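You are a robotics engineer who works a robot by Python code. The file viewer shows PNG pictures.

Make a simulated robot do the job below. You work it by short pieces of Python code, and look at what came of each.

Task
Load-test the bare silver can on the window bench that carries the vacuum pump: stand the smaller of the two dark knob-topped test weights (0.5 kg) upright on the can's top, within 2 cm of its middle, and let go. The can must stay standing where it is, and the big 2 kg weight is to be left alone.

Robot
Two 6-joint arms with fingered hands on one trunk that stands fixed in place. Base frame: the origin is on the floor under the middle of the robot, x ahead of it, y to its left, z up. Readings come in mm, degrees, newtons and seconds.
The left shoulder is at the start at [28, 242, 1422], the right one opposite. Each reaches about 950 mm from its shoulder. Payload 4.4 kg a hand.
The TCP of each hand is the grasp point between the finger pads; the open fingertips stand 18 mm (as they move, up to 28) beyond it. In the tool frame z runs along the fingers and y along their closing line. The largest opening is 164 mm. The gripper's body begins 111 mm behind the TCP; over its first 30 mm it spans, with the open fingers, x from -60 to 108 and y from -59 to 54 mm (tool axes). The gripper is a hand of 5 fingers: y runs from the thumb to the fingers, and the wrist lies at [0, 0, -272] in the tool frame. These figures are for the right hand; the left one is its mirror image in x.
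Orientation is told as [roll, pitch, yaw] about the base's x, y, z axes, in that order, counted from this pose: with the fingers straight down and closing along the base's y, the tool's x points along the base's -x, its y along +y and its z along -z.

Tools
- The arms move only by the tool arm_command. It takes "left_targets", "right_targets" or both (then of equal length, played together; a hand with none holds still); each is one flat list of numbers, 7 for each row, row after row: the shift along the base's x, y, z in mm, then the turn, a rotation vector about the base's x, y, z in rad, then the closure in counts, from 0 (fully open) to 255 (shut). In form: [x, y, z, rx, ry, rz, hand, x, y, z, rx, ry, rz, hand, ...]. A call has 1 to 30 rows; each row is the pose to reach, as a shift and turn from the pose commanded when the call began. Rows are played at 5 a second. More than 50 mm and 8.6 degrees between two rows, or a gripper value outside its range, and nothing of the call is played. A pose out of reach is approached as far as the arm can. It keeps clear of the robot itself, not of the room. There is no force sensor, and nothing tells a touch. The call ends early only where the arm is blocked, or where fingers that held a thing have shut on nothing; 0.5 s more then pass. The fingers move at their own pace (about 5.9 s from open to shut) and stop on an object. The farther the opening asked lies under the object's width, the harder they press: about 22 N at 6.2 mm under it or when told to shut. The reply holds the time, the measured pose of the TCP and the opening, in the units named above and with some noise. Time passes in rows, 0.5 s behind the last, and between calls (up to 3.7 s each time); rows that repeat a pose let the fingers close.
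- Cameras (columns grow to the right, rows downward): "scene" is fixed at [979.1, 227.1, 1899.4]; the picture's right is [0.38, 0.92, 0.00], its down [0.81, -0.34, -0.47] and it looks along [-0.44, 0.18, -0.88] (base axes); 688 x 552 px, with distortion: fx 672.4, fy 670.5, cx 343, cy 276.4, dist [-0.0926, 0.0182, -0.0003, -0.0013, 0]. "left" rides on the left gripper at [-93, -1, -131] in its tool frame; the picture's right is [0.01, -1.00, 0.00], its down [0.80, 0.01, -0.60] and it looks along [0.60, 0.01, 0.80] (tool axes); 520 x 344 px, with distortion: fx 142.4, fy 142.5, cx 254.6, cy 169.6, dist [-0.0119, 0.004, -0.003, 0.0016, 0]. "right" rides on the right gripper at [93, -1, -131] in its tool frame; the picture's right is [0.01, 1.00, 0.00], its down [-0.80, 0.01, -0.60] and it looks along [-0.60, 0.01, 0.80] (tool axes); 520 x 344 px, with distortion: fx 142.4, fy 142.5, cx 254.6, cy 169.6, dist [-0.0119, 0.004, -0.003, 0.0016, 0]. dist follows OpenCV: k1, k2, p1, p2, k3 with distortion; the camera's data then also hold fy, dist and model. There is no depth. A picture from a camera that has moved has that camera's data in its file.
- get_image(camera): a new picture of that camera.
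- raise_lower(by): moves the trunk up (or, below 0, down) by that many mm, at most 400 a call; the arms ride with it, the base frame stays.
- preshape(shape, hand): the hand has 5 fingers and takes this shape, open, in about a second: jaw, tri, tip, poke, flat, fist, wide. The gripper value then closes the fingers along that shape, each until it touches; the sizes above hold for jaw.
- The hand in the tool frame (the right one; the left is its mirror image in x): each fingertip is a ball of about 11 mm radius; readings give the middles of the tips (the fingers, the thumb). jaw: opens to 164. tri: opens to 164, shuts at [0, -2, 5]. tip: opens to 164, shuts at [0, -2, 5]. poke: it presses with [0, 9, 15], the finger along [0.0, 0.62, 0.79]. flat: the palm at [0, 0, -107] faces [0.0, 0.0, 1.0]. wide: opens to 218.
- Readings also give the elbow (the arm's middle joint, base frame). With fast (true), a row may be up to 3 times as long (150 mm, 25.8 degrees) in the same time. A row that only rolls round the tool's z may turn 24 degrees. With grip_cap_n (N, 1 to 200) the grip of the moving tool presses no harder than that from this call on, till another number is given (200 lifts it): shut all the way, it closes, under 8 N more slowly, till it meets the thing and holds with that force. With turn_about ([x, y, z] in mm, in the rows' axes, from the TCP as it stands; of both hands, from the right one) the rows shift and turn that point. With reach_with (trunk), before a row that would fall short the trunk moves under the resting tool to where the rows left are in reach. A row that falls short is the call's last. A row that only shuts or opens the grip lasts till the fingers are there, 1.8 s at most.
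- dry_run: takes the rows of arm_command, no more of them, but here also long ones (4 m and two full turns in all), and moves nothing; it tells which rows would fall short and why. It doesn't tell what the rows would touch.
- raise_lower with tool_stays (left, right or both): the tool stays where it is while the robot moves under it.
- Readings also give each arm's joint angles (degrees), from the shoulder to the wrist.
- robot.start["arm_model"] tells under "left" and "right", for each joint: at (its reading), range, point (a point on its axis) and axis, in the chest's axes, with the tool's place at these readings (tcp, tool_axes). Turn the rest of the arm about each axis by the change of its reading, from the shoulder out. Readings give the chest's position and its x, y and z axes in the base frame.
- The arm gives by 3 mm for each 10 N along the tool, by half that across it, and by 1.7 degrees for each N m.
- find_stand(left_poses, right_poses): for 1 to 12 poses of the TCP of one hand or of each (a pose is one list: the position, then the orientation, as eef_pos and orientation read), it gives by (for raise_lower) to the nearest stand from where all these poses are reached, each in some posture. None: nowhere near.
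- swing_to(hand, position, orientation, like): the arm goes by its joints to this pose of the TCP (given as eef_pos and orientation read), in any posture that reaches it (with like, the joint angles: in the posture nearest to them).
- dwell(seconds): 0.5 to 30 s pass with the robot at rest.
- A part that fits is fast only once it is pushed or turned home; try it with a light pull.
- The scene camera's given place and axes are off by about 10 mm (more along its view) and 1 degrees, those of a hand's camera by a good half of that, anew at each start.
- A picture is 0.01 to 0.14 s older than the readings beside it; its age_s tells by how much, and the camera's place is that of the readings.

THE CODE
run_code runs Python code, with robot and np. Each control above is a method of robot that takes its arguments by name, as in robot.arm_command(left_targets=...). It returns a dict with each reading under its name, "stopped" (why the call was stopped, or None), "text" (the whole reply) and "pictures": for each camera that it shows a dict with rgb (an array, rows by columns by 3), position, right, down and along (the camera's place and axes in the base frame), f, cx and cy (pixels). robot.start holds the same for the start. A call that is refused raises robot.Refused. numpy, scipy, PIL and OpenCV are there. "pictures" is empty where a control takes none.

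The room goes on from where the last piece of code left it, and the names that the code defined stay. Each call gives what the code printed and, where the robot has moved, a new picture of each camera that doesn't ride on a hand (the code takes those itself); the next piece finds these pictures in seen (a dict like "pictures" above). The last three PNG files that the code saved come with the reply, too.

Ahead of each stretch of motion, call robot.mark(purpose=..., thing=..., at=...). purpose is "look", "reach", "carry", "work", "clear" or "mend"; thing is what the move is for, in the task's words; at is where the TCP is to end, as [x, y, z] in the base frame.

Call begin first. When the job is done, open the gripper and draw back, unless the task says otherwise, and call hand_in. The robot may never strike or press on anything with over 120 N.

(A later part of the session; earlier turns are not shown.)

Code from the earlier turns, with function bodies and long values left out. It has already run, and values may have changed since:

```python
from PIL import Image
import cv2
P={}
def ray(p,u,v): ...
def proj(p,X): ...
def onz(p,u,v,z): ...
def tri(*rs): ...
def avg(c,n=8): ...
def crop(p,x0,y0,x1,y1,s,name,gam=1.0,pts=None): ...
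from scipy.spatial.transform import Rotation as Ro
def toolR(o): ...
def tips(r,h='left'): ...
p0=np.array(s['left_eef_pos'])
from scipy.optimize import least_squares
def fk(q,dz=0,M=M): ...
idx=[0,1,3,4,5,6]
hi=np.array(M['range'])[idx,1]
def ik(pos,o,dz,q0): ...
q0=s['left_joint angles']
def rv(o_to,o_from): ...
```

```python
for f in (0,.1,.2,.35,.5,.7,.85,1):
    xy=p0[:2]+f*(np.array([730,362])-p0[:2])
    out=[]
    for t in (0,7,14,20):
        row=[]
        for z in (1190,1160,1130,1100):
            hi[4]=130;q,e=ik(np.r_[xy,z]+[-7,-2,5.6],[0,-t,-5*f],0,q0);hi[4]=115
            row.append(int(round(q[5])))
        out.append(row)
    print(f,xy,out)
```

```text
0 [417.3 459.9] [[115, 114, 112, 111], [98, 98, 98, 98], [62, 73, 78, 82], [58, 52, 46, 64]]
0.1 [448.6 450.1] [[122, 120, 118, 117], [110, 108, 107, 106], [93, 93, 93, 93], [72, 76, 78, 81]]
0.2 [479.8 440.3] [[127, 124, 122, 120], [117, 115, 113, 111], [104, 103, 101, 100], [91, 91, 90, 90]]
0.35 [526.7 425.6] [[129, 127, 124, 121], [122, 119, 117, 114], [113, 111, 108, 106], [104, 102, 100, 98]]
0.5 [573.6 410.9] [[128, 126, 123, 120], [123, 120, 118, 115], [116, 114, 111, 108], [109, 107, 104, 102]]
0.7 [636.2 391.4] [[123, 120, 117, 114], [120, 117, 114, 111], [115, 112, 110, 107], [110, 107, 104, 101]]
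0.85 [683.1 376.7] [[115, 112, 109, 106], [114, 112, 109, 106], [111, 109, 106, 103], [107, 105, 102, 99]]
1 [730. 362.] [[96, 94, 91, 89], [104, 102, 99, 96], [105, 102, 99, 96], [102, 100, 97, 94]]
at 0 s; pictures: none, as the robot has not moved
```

```python
cmd=dict(p=p0.copy(),R=toolR([0,0,0]),g=0)
def sm(t): t=np.clip(t,0,1); return t*t*(3-2*t)
def mkrows(poses):
    rows=[]
    for p,R,g in poses:
        rows+=list(np.array(p)-cmd['p'])+list(Ro.from_matrix(R@cmd['R'].T).as_rotvec())+[round(g)]
    return [float(x) for x in rows]
def play(poses,**kw):
    r=robot.arm_command(left_targets=mkrows(poses),**kw)
    cmd.update(p=np.array(poses[-1][0],float),R=poses[-1][1],g=poses[-1][2])
    show(r);return r
def show(r): print({k:v for k,v in r.items() if k.startswith('left') or k in('stopped','clock','chest position')})
goal=np.array([728,362,1125.]);n=15;poses=[]
for i in range(1,n+1):
    t=i/n;f=sm(t)
    p=p0+f*(goal-p0);p[2]=p0[2]+sm(t/0.7)*(goal[2]-p0[2])
    poses.append((p,toolR([0,-14*np.sin(min(1,t/0.4)*np.pi/2),-6*f]),120*t))
print([int(round(ik(p+[-7,-2,5.6],R,0,q0)[0][5])) for p,R,g in poses])
d=robot.dry_run(left_targets=mkrows(poses));print(d['text'])
V=[]
if 'fall short' not in d['text']:
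    robot.mark(purpose='reach',thing='the smaller test weight (0.5 kg)',at=goal.tolist())
    r=play(poses)
    V.append(dict(r=r,L=avg('left',6),S=avg('scene',6)))
    crop(V[-1]['L'],0,0,520,344,2,'a.png',0.8)
```

```text
[108, 104, 103, 105, 107, 110, 111, 111, 110, 108, 106, 104, 101, 100, 99]
every row is in reach
left fingertips at the last pose, as now bent (base frame): [[779.0, 449.0, 1132.0], [751.0, 452.0, 1125.0], [724.0, 455.0, 1118.0], [696.0, 458.0, 1111.0], [717.0, 265.0, 1125.0]]
{'stopped': None, 'clock': 3.5, 'left_eef_pos': [728.7, 362.4, 1125.2], 'left_orientation': [-0.3, -14.0, -5.9], 'left_width': 90.6, 'left_shape': 'jaw', 'left_fingertips': [[-42.9, 55.2, 6.0], [-14.4, 55.7, 5.9], [13.7, 54.8, 5.8], [43.0, 54.8, 6.6], [-0.4, -60.3, 4.1]], 'left_joint angles': [55.9, 29.0, 0.0, 56.5, -152.6, 99.3, -95.1], 'left_elbow': [343.2, 357.9, 1289.2], "left joints allow a turn about the tool's z of": [70.0, -260.0], 'chest position': [13.3, 1.2, 1420.0]}
at 4 s; pictures: scene, a.png
```

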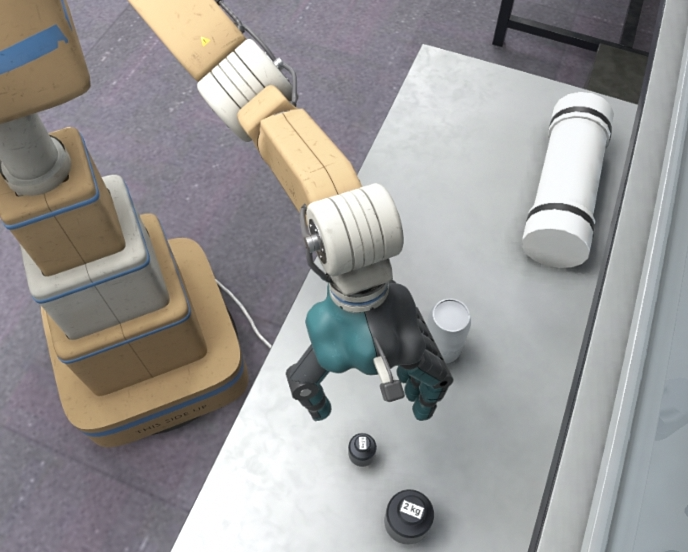

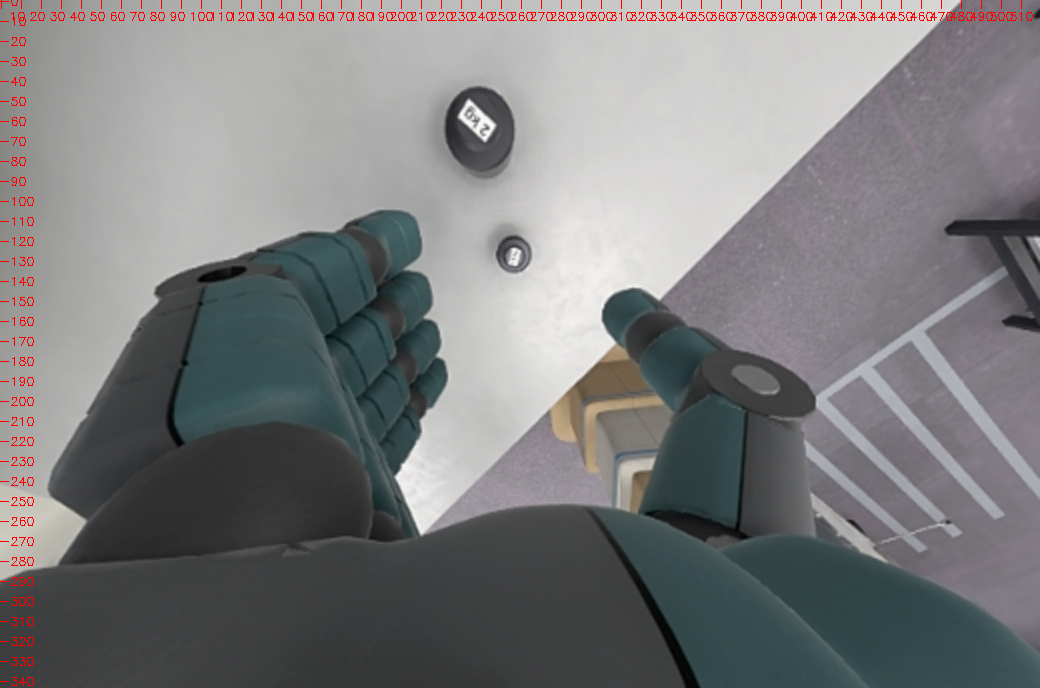

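```python
L=V[0]['L'];T=tips(V[0]['r'])
crop(L,180,30,340,200,6,'a.png',0.7,proj(L,T))
pts=proj(V[0]['S'],np.vstack([T,L['position']]));print(pts)
crop(V[0]['S'],280,330,470,440,6,'b.png',0.7,pts)
print(tri(ray(L,256.8,128),ray(P['right'],503,150.3)))
print(tri(ray(L,238.3,60),ray(P['right'],479.7,195.5)))
```

```text
[[421.8 391.7]
 [414.  372.7]
 [405.5 355. ]
 [397.8 337.6]
 [319.4 388.4]
 [389.3 374.4]]
(array([739.2, 357.5, 927.4]), [np.float64(7.615152232085439), np.float64(7.61515223208535)])
(array([862.1, 378.2, 964.4]), [np.float64(9.50589371893735), np.float64(9.505893718937669)])
at 4 s; pictures: a.png, b.png
```

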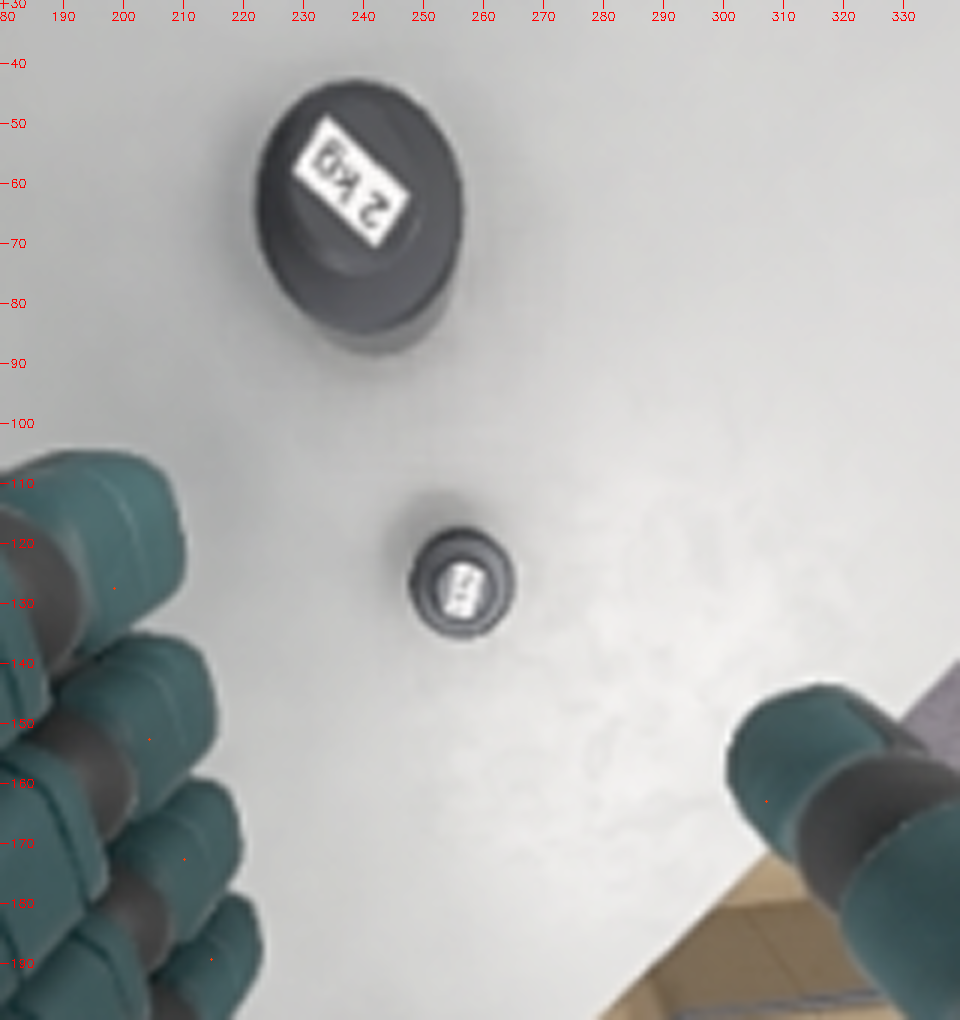

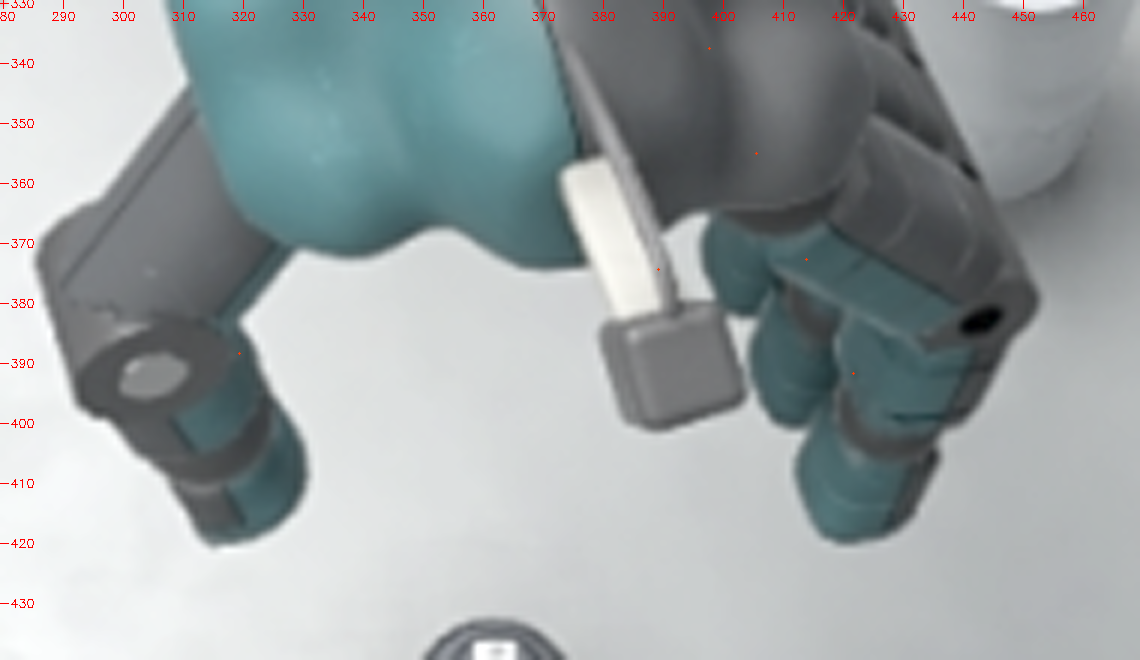

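```python
robot.mark(purpose='reach',thing='the smaller test weight (0.5 kg)',at=[728,362,985])
r=robot.raise_lower(by=-140);show(r);print(r['right_eef_pos'])
cmd['p']=cmd['p']+[0,0,-140]
V.append(dict(r=r,L=avg('left',6),S=avg('scene',6),Rr=avg('right',6)))
crop(V[-1]['L'],0,0,520,344,2,'a.png',0.8)
crop(V[-1]['Rr'],0,0,520,344,2,'b.png',0.8)
crop(V[-1]['L'],200,100,320,200,9,'c.png',0.6)
```

```text
{'stopped': None, 'clock': 5.8, 'left_eef_pos': [728.3, 362.5, 986.9], 'left_orientation': [-0.3, -14.1, -5.9], 'left_width': 86.8, 'left_shape': 'jaw', 'left_fingertips': [[-43.6, 54.4, 5.9], [-14.4, 53.8, 6.7], [14.5, 54.3, 6.1], [43.4, 54.2, 5.8], [-0.4, -58.2, 3.6]], 'left_joint angles': [55.9, 29.4, 0.0, 58.1, -152.1, 100.0, -94.6], 'left_elbow': [342.0, 361.8, 1148.5], 'chest position': [13.7, 0.9, 1280.5]}
[660.7, -240.9, 962.0]
at 6 s; pictures: scene, a.png, b.png, c.png
```

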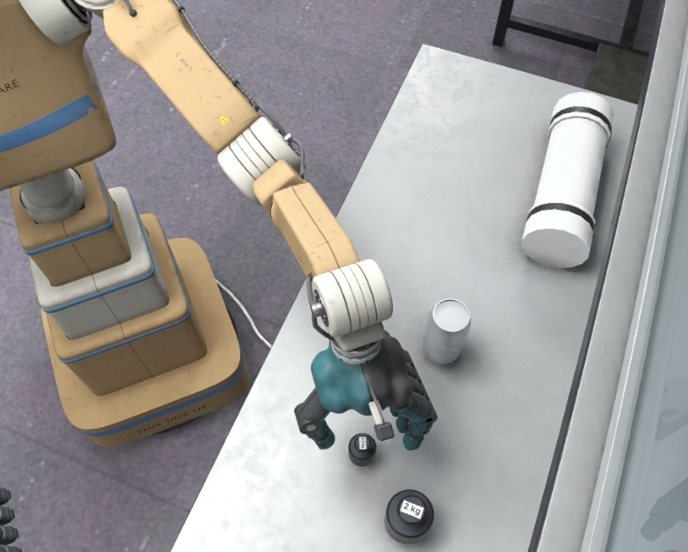

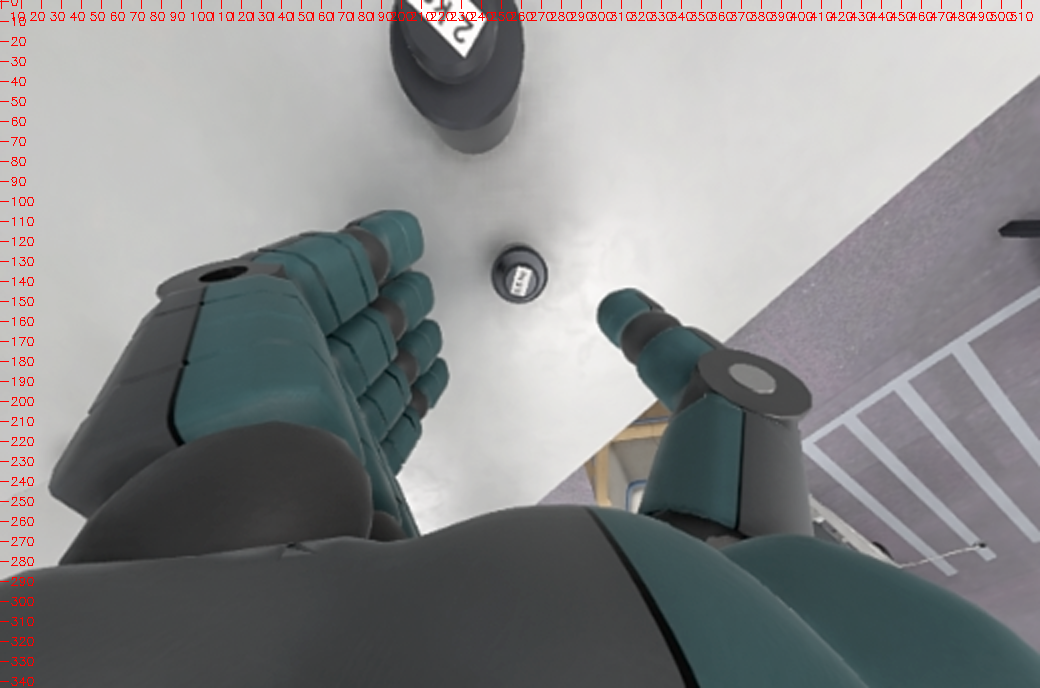

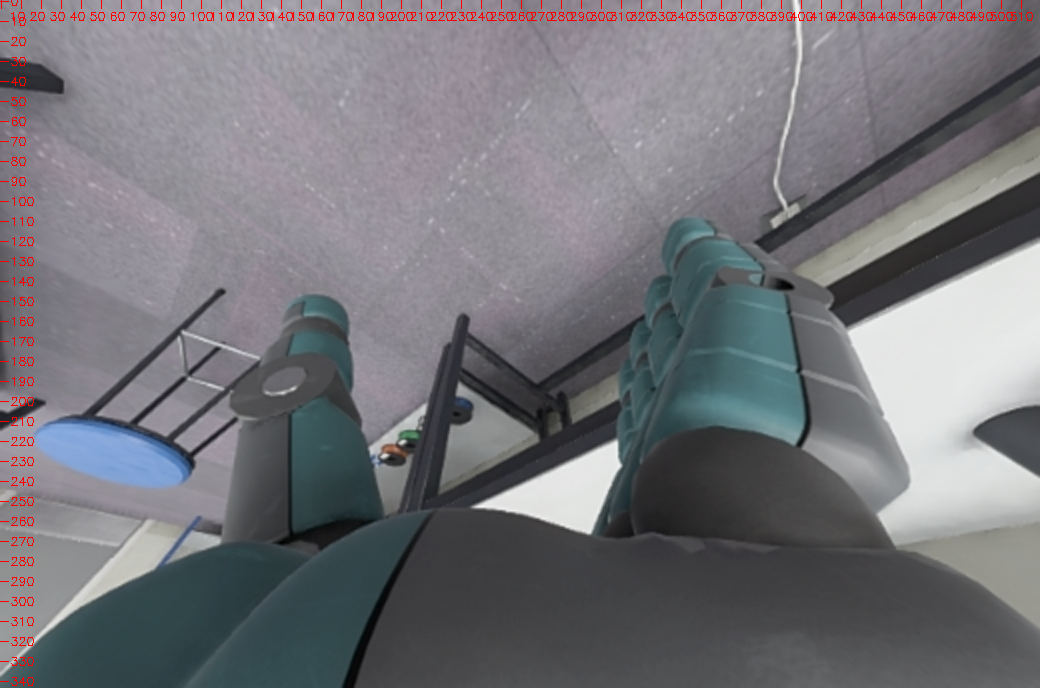

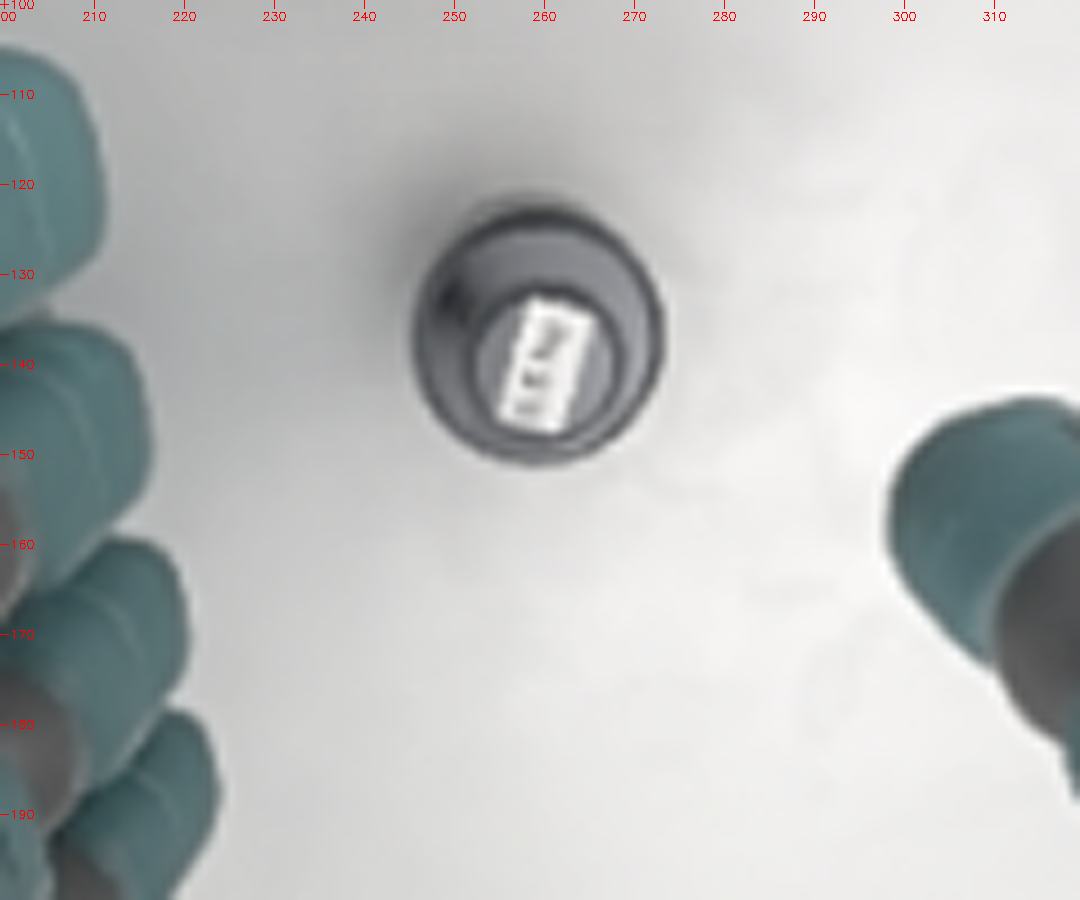

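```python
from scipy.ndimage import map_coordinates, gaussian_filter1d
def gray(p): return p['rgb'].astype(float).mean(2)
def dark_contour(p,seed,box,thr,up=6,step=10):
    x0,y0,x1,y1=box;g=gray(p)[y0:y1,x0:x1]
    g=cv2.resize(g,None,fx=up,fy=up,interpolation=cv2.INTER_CUBIC)
    cs,_=cv2.findContours((g<thr).astype(np.uint8),cv2.RETR_EXTERNAL,cv2.CHAIN_APPROX_NONE)
    c=max(cs,key=lambda c:cv2.pointPolygonTest(c,((seed[0]-x0+.5)*up,(seed[1]-y0+.5)*up),True))[:,0][::step]
    return (c+.5)/up-.5+[x0,y0]
def label_c(p,c,rad,thr=150):
    g=gray(p);yy,xx=np.mgrid[:g.shape[0],:g.shape[1]]
    w=np.clip((g-100)/70,0,1)*(np.hypot(xx-c[0],yy-c[1])<rad)
    return np.array([(w*xx).sum(),(w*yy).sum()])/w.sum()
S0=P['scene'];L0=P['left'];Rr0=P['right'];L1=V[0]['L'];L2=V[1]['L']
C={}
C['S0s']=dark_contour(S0,(362,452),(340,425,385,475),140)
C['S0b']=dark_contour(S0,(400,525),(378,482,442,550),135,step=16)
C['R0s']=dark_contour(Rr0,(478,143),(455,125,516,160),140)
C['R0b']=dark_contour(Rr0,(452,180),(428,160,495,205),135)
C['L1s']=dark_contour(L1,(256,120),(240,110,272,142),130,step=8)
C['L1b']=dark_contour(L1,(240,78),(215,35,265,95),120,step=14)
C['L2s']=dark_contour(L2,(259,128),(238,115,280,158),125)
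C['L2b']=dark_contour(L2,(230,50),(185,0,270,85),115,step=20)
print(label_c(S0,(362.3,442.6),8.5),label_c(S0,(411.5,509),14),label_c(L1,(256.8,127.6),6),label_c(L1,(238.2,59.8),13),label_c(L2,(260.2,140),9))
def cropa(p,x0,y0,x1,y1,s,gam=1,pts=None):
    crop(p,x0,y0,x1,y1,s,'/tmp/t.bmp',gam,pts);return np.array(Image.open('/tmp/t.bmp'))
def sheet(ims,name):
    H=max(i.shape[0] for i in ims);Image.fromarray(np.hstack([np.pad(i,((0,H-i.shape[0]),(0,4),(0,0))) for i in ims])).save(name)
sheet([cropa(S0,335,420,445,550,6,.7,np.vstack([C['S0s'],C['S0b']])),cropa(Rr0,420,120,520,210,7,.7,np.vstack([C['R0s'],C['R0b']]))],'a.png')
sheet([cropa(L1,210,30,280,145,7,.7,np.vstack([C['L1s'],C['L1b']])),cropa(L2,185,0,285,160,6,.7,np.vstack([C['L2s'],C['L2b']]))],'b.png')
sheet([cropa(S0,350,95,400,145,9,.8),cropa(V[0]['S'],365,355,415,405,9,.8),cropa(V[1]['S'],358,395,408,445,9,.8)],'c.png')
```

```text
[362.2 442.7] [411.4 509.1] [256.9 128. ] [238.1  59.9] [260.4 140.3]
at 6 s; pictures: a.png, b.png, c.png
```

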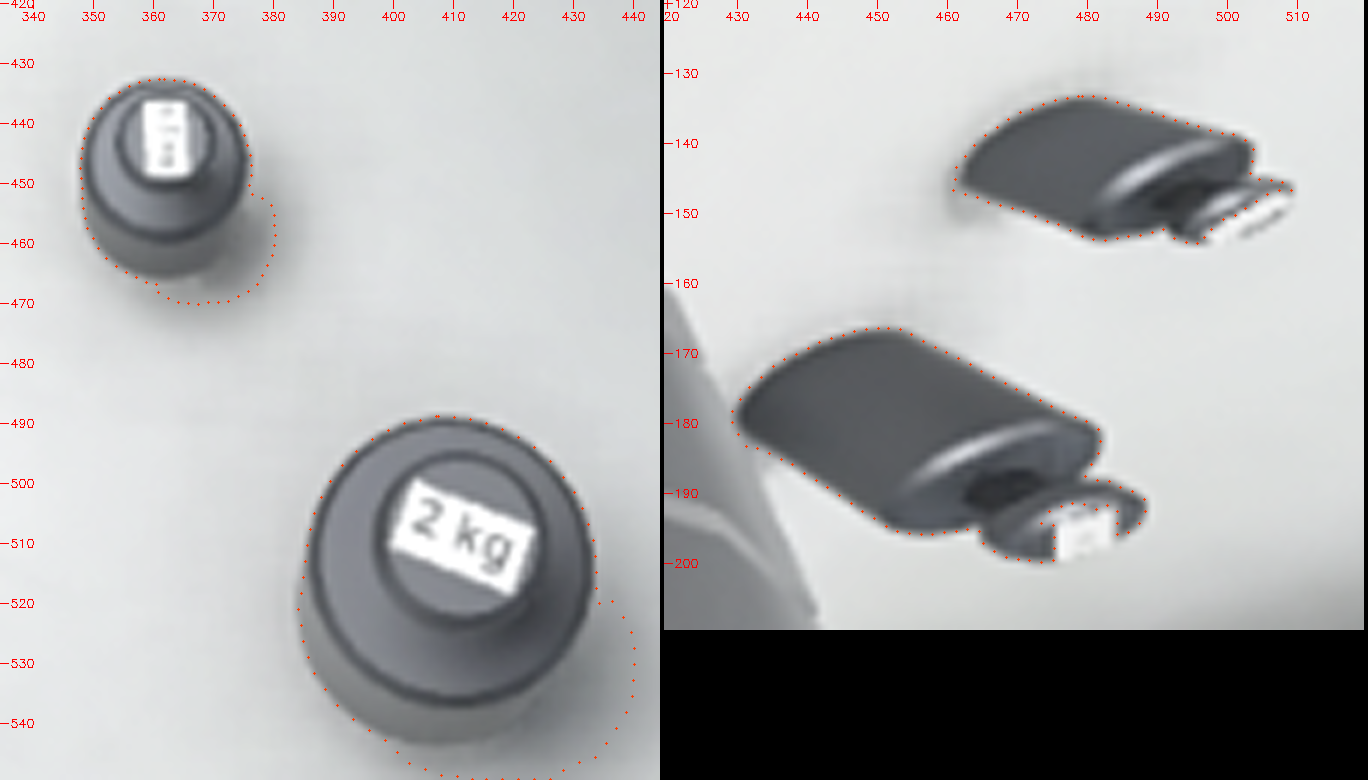

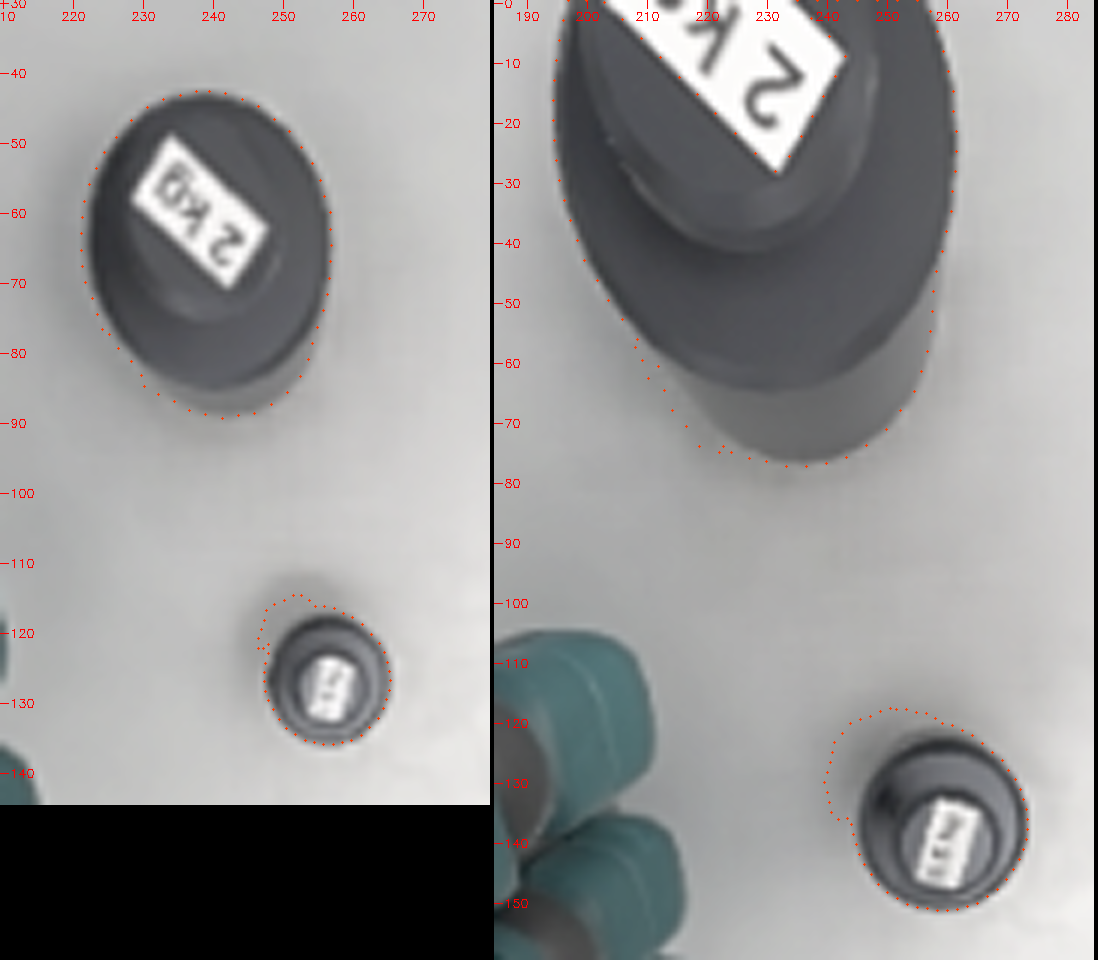

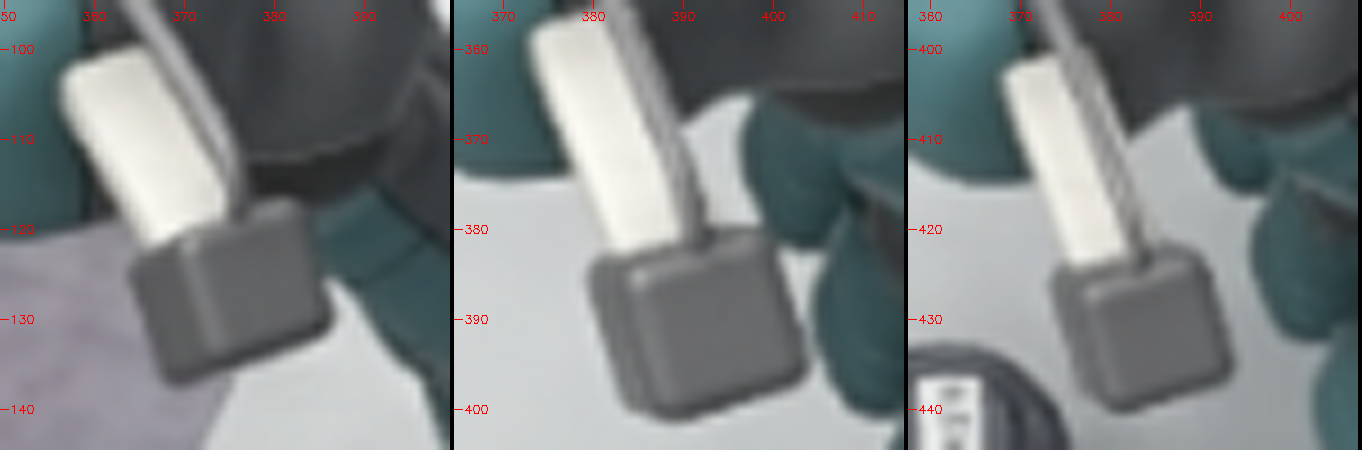

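```python
def refine(p,pts,nrm,w=1.8,sign=1,gmin=18):
    g=gray(p);out=[];ts=np.arange(-w-1,w+1.01,.1)
    for q,n in zip(pts,nrm):
        xy=q+ts[:,None]*n
        if xy.min()<1 or xy[:,0].max()>g.shape[1]-2 or xy[:,1].max()>g.shape[0]-2: continue
        v=map_coordinates(g,xy[:,::-1].T,order=1)
        d=gaussian_filter1d(v,4,order=1,mode='nearest')*10
        d=np.abs(d) if sign==0 else d*sign
        k=10+np.argmax(d[10:-10])
        if d[k]>gmin and 10<k<len(ts)-11: out.append(xy[k])
    return np.array(out).reshape(-1,2)
def cn(c):
    t=np.roll(c,-1,0)-np.roll(c,1,0);n=np.c_[-t[:,1],t[:,0]];return n/np.linalg.norm(n,axis=1)[:,None]
views=dict(S0=S0,L0=L0,R0=Rr0,L1=L1,L2=L2,R2=V[1]['Rr'])
E={k:refine(views[k[:2]],c,cn(c),sign=0,gmin=22) for k,c in C.items()}
e=E['R0s'];E['R0s']=e[~((e[:,0]>489)&(e[:,1]>143))]
e=E['R0b'];E['R0b']=e[~((e[:,0]>462)&(e[:,1]>186))&(e[:,0]>434)]
e=E['L2b'];E['L2b']=e[~((e[:,0]>201)&(e[:,0]<250)&(e[:,1]<35))]
def line_pts(p,a,b,n=14,w=4):
    a=np.array(a,float);b=np.array(b,float)
    (o,da),(o,db)=ray(p,*a),ray(p,*b)
    pts=proj(p,[o+500*(da*(1-t)+db*t) for t in np.linspace(0,1,n)])
    t=(b-a)/np.linalg.norm(b-a);return refine(p,pts,[np.array([-t[1],t[0]])]*n,w=w,sign=0,gmin=15)
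LE={'S0':np.vstack([line_pts(S0,(174,546),(370,146),20),line_pts(S0,(401,88),(420,49),3)]),'L0':line_pts(L0,(370,4),(200,180)),'L1':np.vstack([line_pts(L1,(474,5),(338,143),10),line_pts(L1,(272,208),(218,262),5)]),
 'L2':np.vstack([line_pts(L2,(512,44),(370,168),10),line_pts(L2,(303,222),(273,248),4)]),'R0':np.vstack([line_pts(Rr0,(514,47),(392,122),8),line_pts(Rr0,(308,175),(212,233),6)]),'R2':np.vstack([line_pts(views['R2'],(514,122),(430,163),6),line_pts(views['R2'],(308,224),(255,250),4)])}
print({k:len(v) for k,v in {**E,**LE}.items()})
# can edges in the scene picture
th=np.linspace(0,2*np.pi,48,endpoint=False)
def circ(c,r,th=th,R=np.eye(3)): return np.array(c)+r*np.c_[np.cos(th),np.sin(th),0*th]@R.T
cc=onz(S0,450.9,314.6,975);pr=proj(S0,circ(cc,28.7));nr=pr-pr.mean(0);nr/=np.linalg.norm(nr,axis=1)[:,None]
rim=refine(S0,pr,nr,w=1.5,sign=-1,gmin=8)
canb=np.array([(429,312.5),(426,326),(423.3,339),(422.5,350),(430,360),(436,362.6),(443,363.5),(450,362),(456,358.3),(460.5,352),(466.5,337),(470.2,325),(470.6,319)])
def adj(p,d):
    A=np.stack([p['right'],p['down'],p['along']],1);B=A@Ro.from_rotvec(np.radians(d[3:])).as_matrix()
    q=dict(p);q.update(position=p['position']+A@d[:3],right=B[:,0],down=B[:,1],along=B[:,2]);return q
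from scipy.spatial import ConvexHull
def hulld(P2,pts):
    eq=ConvexHull(P2).equations;return (pts@eq[:,:2].T+eq[:,2]).max(1)
th2=np.linspace(0,2*np.pi,96,endpoint=False)
def cyl(x,y,z0,z1,r): return np.vstack([circ([x,y,z0],r,th2),circ([x,y,z1],r,th2)])
LAB={'S0s':(362.2,442.7),'S0b':(411.4,509.1),'L1s':(256.9,128.),'L1b':(238.1,60.1),'L2s':(260.3,140.2),'R0s':(502.8,150.4),'R0b':(479.8,195.7)}
BOX=[(L0,(375.0,127.2)),(L1,(391.6,390.5)),(L2,(383.6,431.0))]
names='zb ea ed sx sy sr sh sH bx by br bh bH cx cy cz cr cR boxd'.split()
x0=np.r_[np.zeros(18),[855,45,575,735,360,20,48,70,858,378,34,72,105,620,558,978,28.5,33,10]]
def unpack(x): return {'S':x[:6],'L':x[6:12],'R':x[12:18]},dict(zip(names,x[18:]))
def res(x,verbose=False):
    D,m=unpack(x);W={k:adj(v,D[k[0]]) for k,v in views.items()};o={}
    o['prior']=np.r_[D['S']/[7,7,12,.8,.8,.8],D['L']/[3.5,3.5,5,.45,.45,.45],D['R']/[3.5,3.5,5,.45,.45,.45],(m['boxd']-11)/4]
    for k,e in E.items():
        t=k[2];o[k]=hulld(proj(W[k[:2]],cyl(m[t+'x'],m[t+'y'],m['zb'],m['zb']+m[t+'h'],m[t+'r'])),e)/.8
    for k,uv in LAB.items():
        t=k[2];o['lab'+k]=(proj(W[k[:2]],[m[t+'x'],m[t+'y'],m['zb']+m[t+'H']])[0]-uv)/.4
    n=np.array([np.cos(np.radians(m['ea'])),np.sin(np.radians(m['ea'])),0]);A=n*m['ed']+[0,0,m['zb']];t=np.array([-n[1],n[0],0])
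    for k,e in LE.items():
        w=W[k];N=np.cross(A-w['position'],t);N/=np.linalg.norm(N)
        o['edge'+k]=np.array([ray(w,*uv)[1]@N for uv in e])*w['f']/.8
    o['rim']=hulld(proj(W['S0'],circ([m['cx'],m['cy'],m['cz']],m['cr'],th2)),rim)/.8
    o['canb']=hulld(proj(W['S0'],np.vstack([cyl(m['cx'],m['cy'],m['zb']+7,m['cz']-14,m['cR']),circ([m['cx'],m['cy'],m['zb']],m['cR']-6,th2)])),canb)/1.5
    o['box']=np.concatenate([proj(W['S0'],l['position']-m['boxd']*l['along'])[0]-uv for l,uv in BOX])/.8
    if verbose: print({k:round(float(np.sqrt(np.mean(v**2))),2) for k,v in o.items()})
    return np.concatenate(list(o.values()))
sol=least_squares(res,x0,loss='soft_l1',x_scale='jac');res(sol.x,True)
sd=np.sqrt(np.diag(np.linalg.inv(sol.jac.T@sol.jac)))
D,m=unpack(sol.x);np.set_printoptions(precision=2);print(D,sd[:18]);print({k:(round(float(v),1),round(float(e),1)) for (k,v),e in zip(m.items(),sd[18:])})
Sa=adj(S0,D['S'])
crop(S0,410,285,490,375,10,'a.png',1.3,np.vstack([rim,proj(Sa,cyl(m['cx'],m['cy'],m['zb']+7,m['cz']-14,m['cR']))[::2]]))
crop(L2,180,90,340,210,6,'b.png',0.7,proj(adj(L2,D['L']),tips(V[1]['r'])))
crop(V[1]['S'],280,370,450,480,6,'c.png',0.7,proj(Sa,tips(V[1]['r'])))
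```

```text
{'S0s': 42, 'S0b': 40, 'R0s': 47, 'R0b': 49, 'L1s': 34, 'L1b': 48, 'L2s': 37, 'L2b': 44, 'S0': 23, 'L0': 13, 'L1': 15, 'L2': 14, 'R0': 14, 'R2': 6}
{'prior': 1.39, 'S0s': 0.2, 'S0b': 0.3, 'R0s': 0.31, 'R0b': 0.23, 'L1s': 0.27, 'L1b': 0.44, 'L2s': 0.31, 'L2b': 0.65, 'labS0s': 0.3, 'labS0b': 0.37, 'labL1s': 0.88, 'labL1b': 0.56, 'labL2s': 0.9, 'labR0s': 0.46, 'labR0b': 0.87, 'edgeS0': 0.19, 'edgeL0': 0.1, 'edgeL1': 0.12, 'edgeL2': 0.23, 'edgeR0': 0.51, 'edgeR2': 0.73, 'rim': 0.18, 'canb': 0.27, 'box': 0.45}
{'S': array([ 8.08,  1.52, -1.95,  1.52, -0.67,  0.54]), 'L': array([-4.7 , -0.51, 17.11, -0.91,  1.29,  0.56]), 'R': array([ 1.54,  3.64,  5.79, -0.17, -0.03, -0.29])} [3.01 3.02 3.09 0.23 0.23 0.17 1.81 1.56 4.38 0.14 0.13 0.17 3.18 4.55 4.11 0.25 0.28 0.2 ]
{'zb': (870.9, 4.9), 'ea': (45.2, 0.2), 'ed': (562.7, 2.3), 'sx': (735.5, 2.1), 'sy': (352.7, 1.8), 'sr': (20.8, 0.2), 'sh': (37.9, 1.0), 'sH': (57.5, 0.9), 'bx': (855.2, 2.0), 'by': (373.1, 1.9), 'br': (33.1, 0.2), 'bh': (62.4, 1.0), 'bH': (93.1, 1.1), 'cx': (624.4, 3.0), 'cy': (545.7, 2.8), 'cz': (994.4, 5.9), 'cr': (28.2, 0.3), 'cR': (32.5, 1.0), 'boxd': (11.7, 3.9)}
at 6 s; pictures: a.png, b.png, c.png
```

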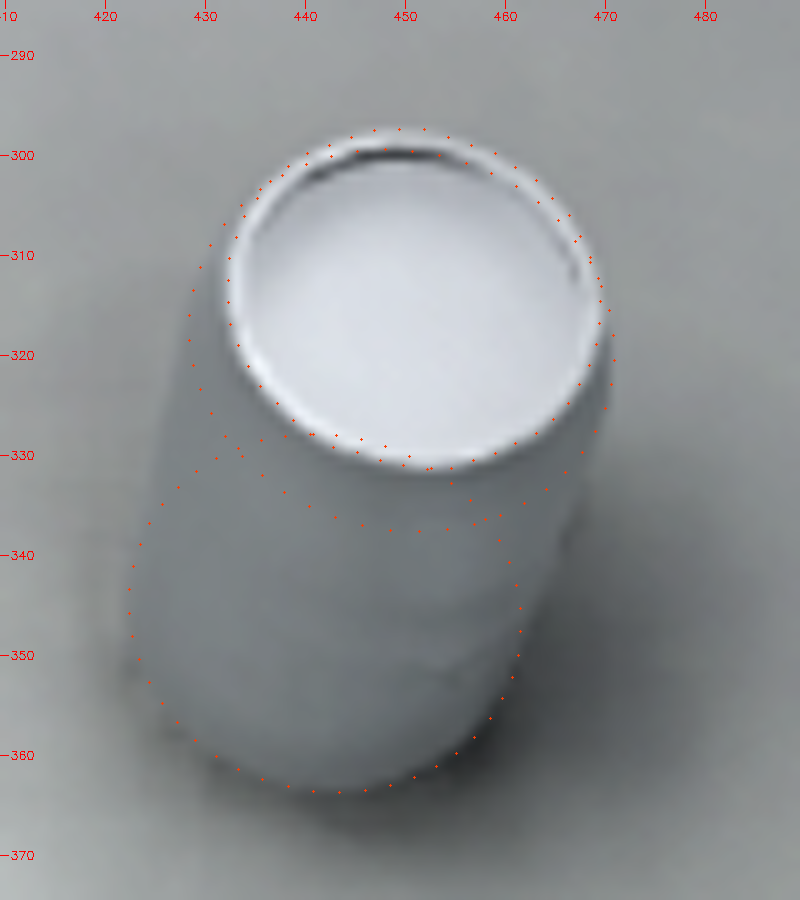

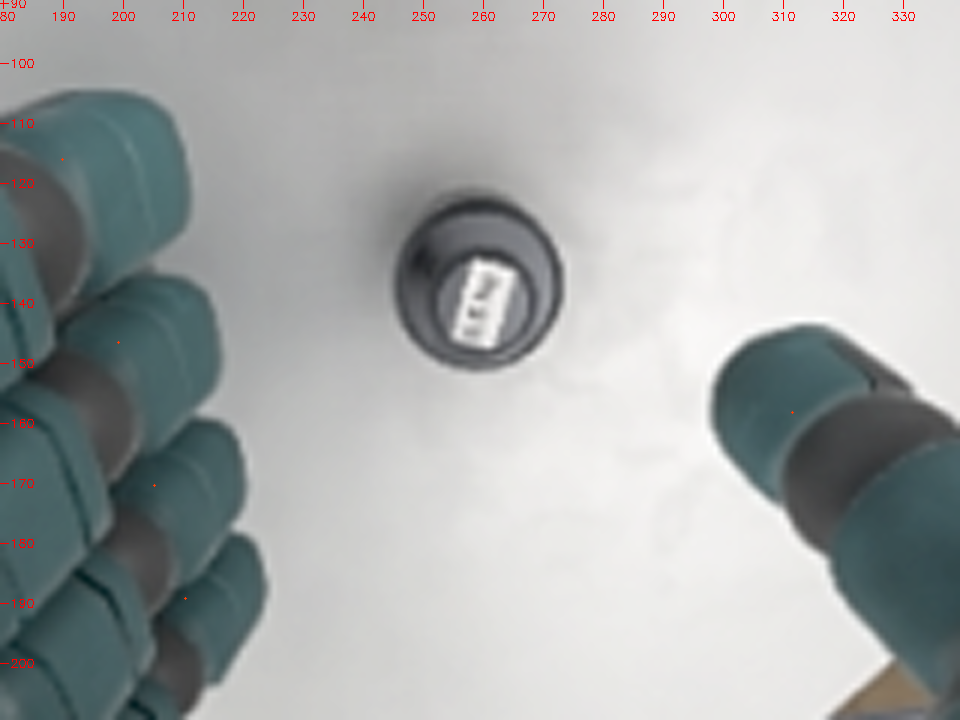

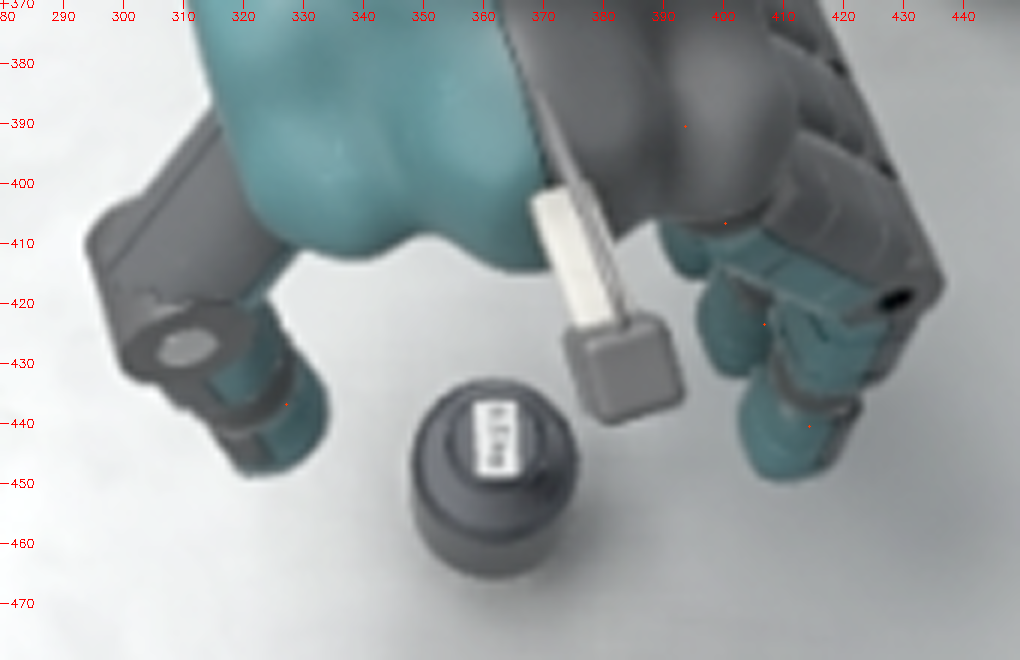

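```python
T2=tips(V[1]['r']);T1=tips(V[0]['r'])
tipsT=np.array([[-43.2,54.2,6.1],[-14.4,54.2,6.1],[14.4,54.2,6.1],[43.2,54.2,6.1],[-.4,-58.2,3.6]])
T2=np.array(V[1]['r']['left_eef_pos'])+tipsT@toolR(V[1]['r']['left_orientation']).T
rng=np.random.default_rng(0);sph=rng.normal(size=(1500,3));sph/=np.linalg.norm(sph,axis=1)[:,None]
inner=[211.3,216.3,220.3,223.8,298.];top=[104.3,135.5,159,178.3,143.3]
views0=dict(views);vk=['L0','L1','L2','R0','R2']
def res2(x,verbose=False):
    n=len(x0);e=x[n:n+30].reshape(5,6);fr=x[n+30];fs=x[n+31:n+34]
    for k in views0:
        v=dict(views0[k]);sc=1+fs['SLR'.index(k[0])]/100;v['f']*=sc;v['fy']*=sc
        views[k]=adj(v,e[vk.index(k)]) if k in vk else v
    r=res(x[:n],verbose);D,m=unpack(x[:n])
    l=dict(views0['L2']);l['f']=views['L2']['f'];l['fy']=views['L2']['fy'];l=adj(l,D['L']);o=[]
    for i in range(5):
        q=proj(l,T2[i]+fr*sph)
        o+=[((q[:,0].max() if i<4 else q[:,0].min())-inner[i])/1.2,(q[:,1].min()-top[i])/2.5]
    Sa=adj(views['S0'],D['S'])
    o2=np.r_[(proj(Sa,T2[[0,1,4]])-[(411.3,440.3),(404,423.5),(325.5,438.3)]).ravel(),(proj(Sa,T1[[0,1,4]])-[(422,409.5),(414.3,390.5),(320.6,408)]).ravel()]/1.8
    if verbose: print(np.array(o),o2)
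    return np.r_[r,(e/[.7,.7,.7,.15,.15,.15]).ravel(),(fr-11.3)/.7,fs/.5,o,o2]
sol2=least_squares(res2,np.r_[sol.x,np.zeros(30),11.3,0,0,0],loss='soft_l1',f_scale=2,x_scale='jac',max_nfev=40);res2(sol2.x,True)
sd=np.sqrt(np.diag(np.linalg.inv(sol2.jac.T@sol2.jac)))
D,m=unpack(sol2.x[:len(x0)]);print(D,sol2.x[len(x0):]);print({k:(round(float(v),1),round(float(e),1)) for (k,v),e in zip(m.items(),sd[18:])})
```

```text
{'prior': 1.28, 'S0s': 0.19, 'S0b': 0.29, 'R0s': 0.32, 'R0b': 0.22, 'L1s': 0.29, 'L1b': 0.42, 'L2s': 0.3, 'L2b': 0.63, 'labS0s': 0.38, 'labS0b': 0.5, 'labL1s': 0.48, 'labL1b': 0.18, 'labL2s': 0.74, 'labR0s': 0.41, 'labR0b': 0.76, 'edgeS0': 0.21, 'edgeL0': 0.11, 'edgeL1': 0.12, 'edgeL2': 0.11, 'edgeR0': 0.65, 'edgeR2': 0.65, 'rim': 0.18, 'canb': 0.21, 'box': 0.67}
[-0.89 -0.3  -0.47 -0.32 -0.15 -0.12 -0.09 -0.19  0.48  1.1 ] [ 0.47  0.07  0.57 -0.1  -0.05 -0.64  0.25 -0.9   0.11 -0.87 -0.21 -1.31]
{'S': array([ 3.79,  1.06, -3.23,  1.54, -0.22,  0.62]), 'L': array([-5.6 ,  1.36,  9.42, -0.56,  0.91,  0.66]), 'R': array([ 4.66,  9.88,  2.32, -0.12,  0.01, -0.15])} [ 0.02  0.02  0.   -0.01  0.01 -0.01  0.35  0.21  0.37 -0.08  0.09  0.04 -0.09 -0.16  0.02  0.03  0.03  0.04  0.15  0.21  0.05 -0.01 -0.   -0.02  0.01  0.02
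 -0.01 -0.01  0.   -0.   12.29 -0.14  0.14  0.05]
{'zb': (879.0, 3.3), 'ea': (45.0, 0.2), 'ed': (569.1, 1.6), 'sx': (738.7, 1.1), 'sy': (354.6, 0.8), 'sr': (20.6, 0.2), 'sh': (38.2, 1.0), 'sH': (57.5, 0.8), 'bx': (857.8, 1.0), 'by': (374.3, 0.9), 'br': (32.9, 0.2), 'bh': (63.1, 1.0), 'bH': (92.9, 1.1), 'cx': (628.6, 2.0), 'cy': (547.1, 1.9), 'cz': (1001.7, 4.6), 'cr': (28.1, 0.3), 'cR': (32.3, 1.0), 'boxd': (16.8, 3.9)}
at 6 s; pictures: none, as the robot has not moved
```

```python
print(robot.dry_run(left_targets=[0,0,0,0,0,0,120])['text']);print(tips(V[1]['r']))
for t in (9,10.5,12):
    og=[1.5,-t,-6];Rg=toolR(og);pg=np.array([738.7,354.6,905.5])-5*Rg[:,2]
    path=[pg,pg+[0,0,50],pg+[-20,35,150],np.array([628,547,1070.]),np.array([628,547,1025.]),np.array([600,547,1130.])]
    print(t,pg,[ik(p+[-9,-1,6],Rg,-140,q0)[0][[3,4,5]].round() for p in path])
    print(robot.dry_run(left_targets=mkrows([(p,Rg,120) for p in path]))['text'].split('\n')[0])
```

```text
every row is in reach
left fingertips at the last pose, as now bent (base frame): [[775.0, 410.0, 992.0], [747.0, 413.0, 985.0], [720.0, 416.0, 978.0], [692.0, 419.0, 971.0], [721.0, 303.0, 984.0]]
[[777.45 412.08 991.52]
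 [749.41 414.37 983.64]
 [721.44 417.77 977.18]
 [693.47 420.56 970.43]
 [723.5  304.47 983.8 ]]
9 [737.91 354.55 910.44] [array([  36., -159.,   89.]), array([  41., -159.,   96.]), array([  49., -154.,  108.]), array([  60., -138.,  111.]), array([  60., -138.,  107.]), array([  67., -130.,  115.])]
left hand would fall short: row 6 (row 6: joint 5 at its end (1 is at the shoulder); short by 19.0 mm and 0.0 degrees; the last pose is in reach with the trunk moved by 50.0 mm; with reach_with the robot looks for a place from which the rows are in reach)
10.5 [737.78 354.57 910.41] [array([  41., -159.,   90.]), array([  45., -158.,   96.]), array([  52., -153.,  108.]), array([  62., -136.,  110.]), array([  62., -136.,  106.]), array([  68., -129.,  115.])]
every row is in reach
12 [737.65 354.58 910.39] [array([  45., -158.,   90.]), array([  48., -157.,   96.]), array([  55., -152.,  107.]), array([  64., -134.,  109.]), array([  64., -135.,  104.]), array([  70., -129.,  115.])]
every row is in reach
at 6 s; pictures: scene
```

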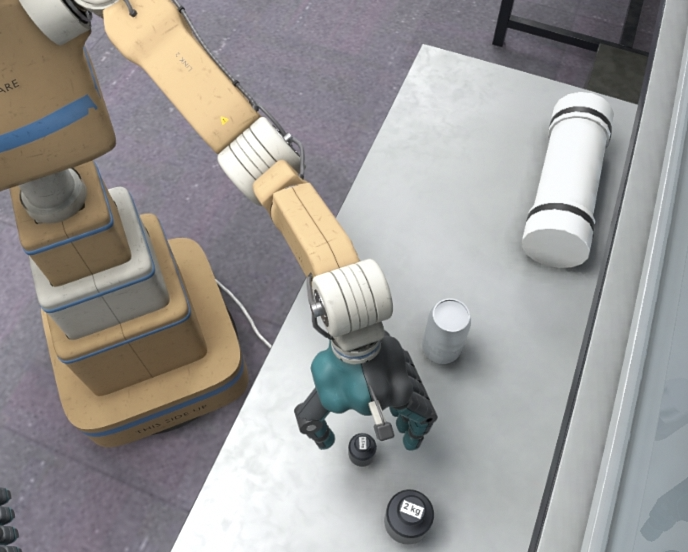

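```python
cmd['p']=np.array([728.4,362.4,986.9]);cmd['R']=toolR([-.3,-14.05,-5.9])
og=np.array([1.0,-10,-7]);Rg=toolR(og);pg=np.array([738.7,354.6,905.5])-5*Rg[:,2]
def slerp(A,B,f): return Ro.from_rotvec(f*Ro.from_matrix(B@A.T).as_rotvec()).as_matrix()@A
a=cmd['p'].copy();n=8;poses=[]
for i in range(1,n+1):
    t=i/n;p=a+sm(t/.6)*(pg-a);p[2]=a[2]+sm(t)*(pg[2]-a[2])
    poses.append((p,slerp(cmd['R'],Rg,sm(t/.7)),120+42*t))
robot.mark(purpose='reach',thing='the smaller test weight (0.5 kg)',at=pg.round(1).tolist())
r=play(poses)
V.append(dict(r=r,L=avg('left',6),S=avg('scene',6)))
def wmodel(c,R=np.eye(3)):
    c=np.array(c);return np.vstack([circ(c,m['sr'],R=R),circ(c+R[:,2]*m['sh'],m['sr'],R=R),c+R[:,2]*m['sH']])
wm=wmodel([m['sx'],m['sy'],m['zb']]);Sa=adj(views['S0'],D['S'])
crop(V[-1]['L'],180,90,340,220,6,'a.png',0.6,proj(adj(V[-1]['L'],D['L']),np.vstack([wm,tips(r)])))
crop(V[-1]['S'],290,390,450,550,6,'b.png',0.7,proj(Sa,np.vstack([wm,tips(r)])))
```

```text
{'stopped': None, 'clock': 8.5, 'left_eef_pos': [735.9, 353.2, 910.8], 'left_orientation': [1.2, -10.1, -7.1], 'left_width': 59.7, 'left_shape': 'jaw', 'left_fingertips': [[-43.6, 41.2, 6.9], [-14.2, 41.4, 7.4], [14.2, 41.9, 7.2], [43.6, 40.9, 6.9], [0.1, -43.6, 2.9]], 'left_joint angles': [57.9, 24.7, 0.0, 43.5, -157.9, 91.3, -98.9], 'left_elbow': [352.0, 331.4, 1145.9], "left joints allow a turn about the tool's z of": [70.0, -270.0], 'chest position': [14.1, 0.8, 1280.4]}
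at 9 s; pictures: scene, a.png, b.png
```

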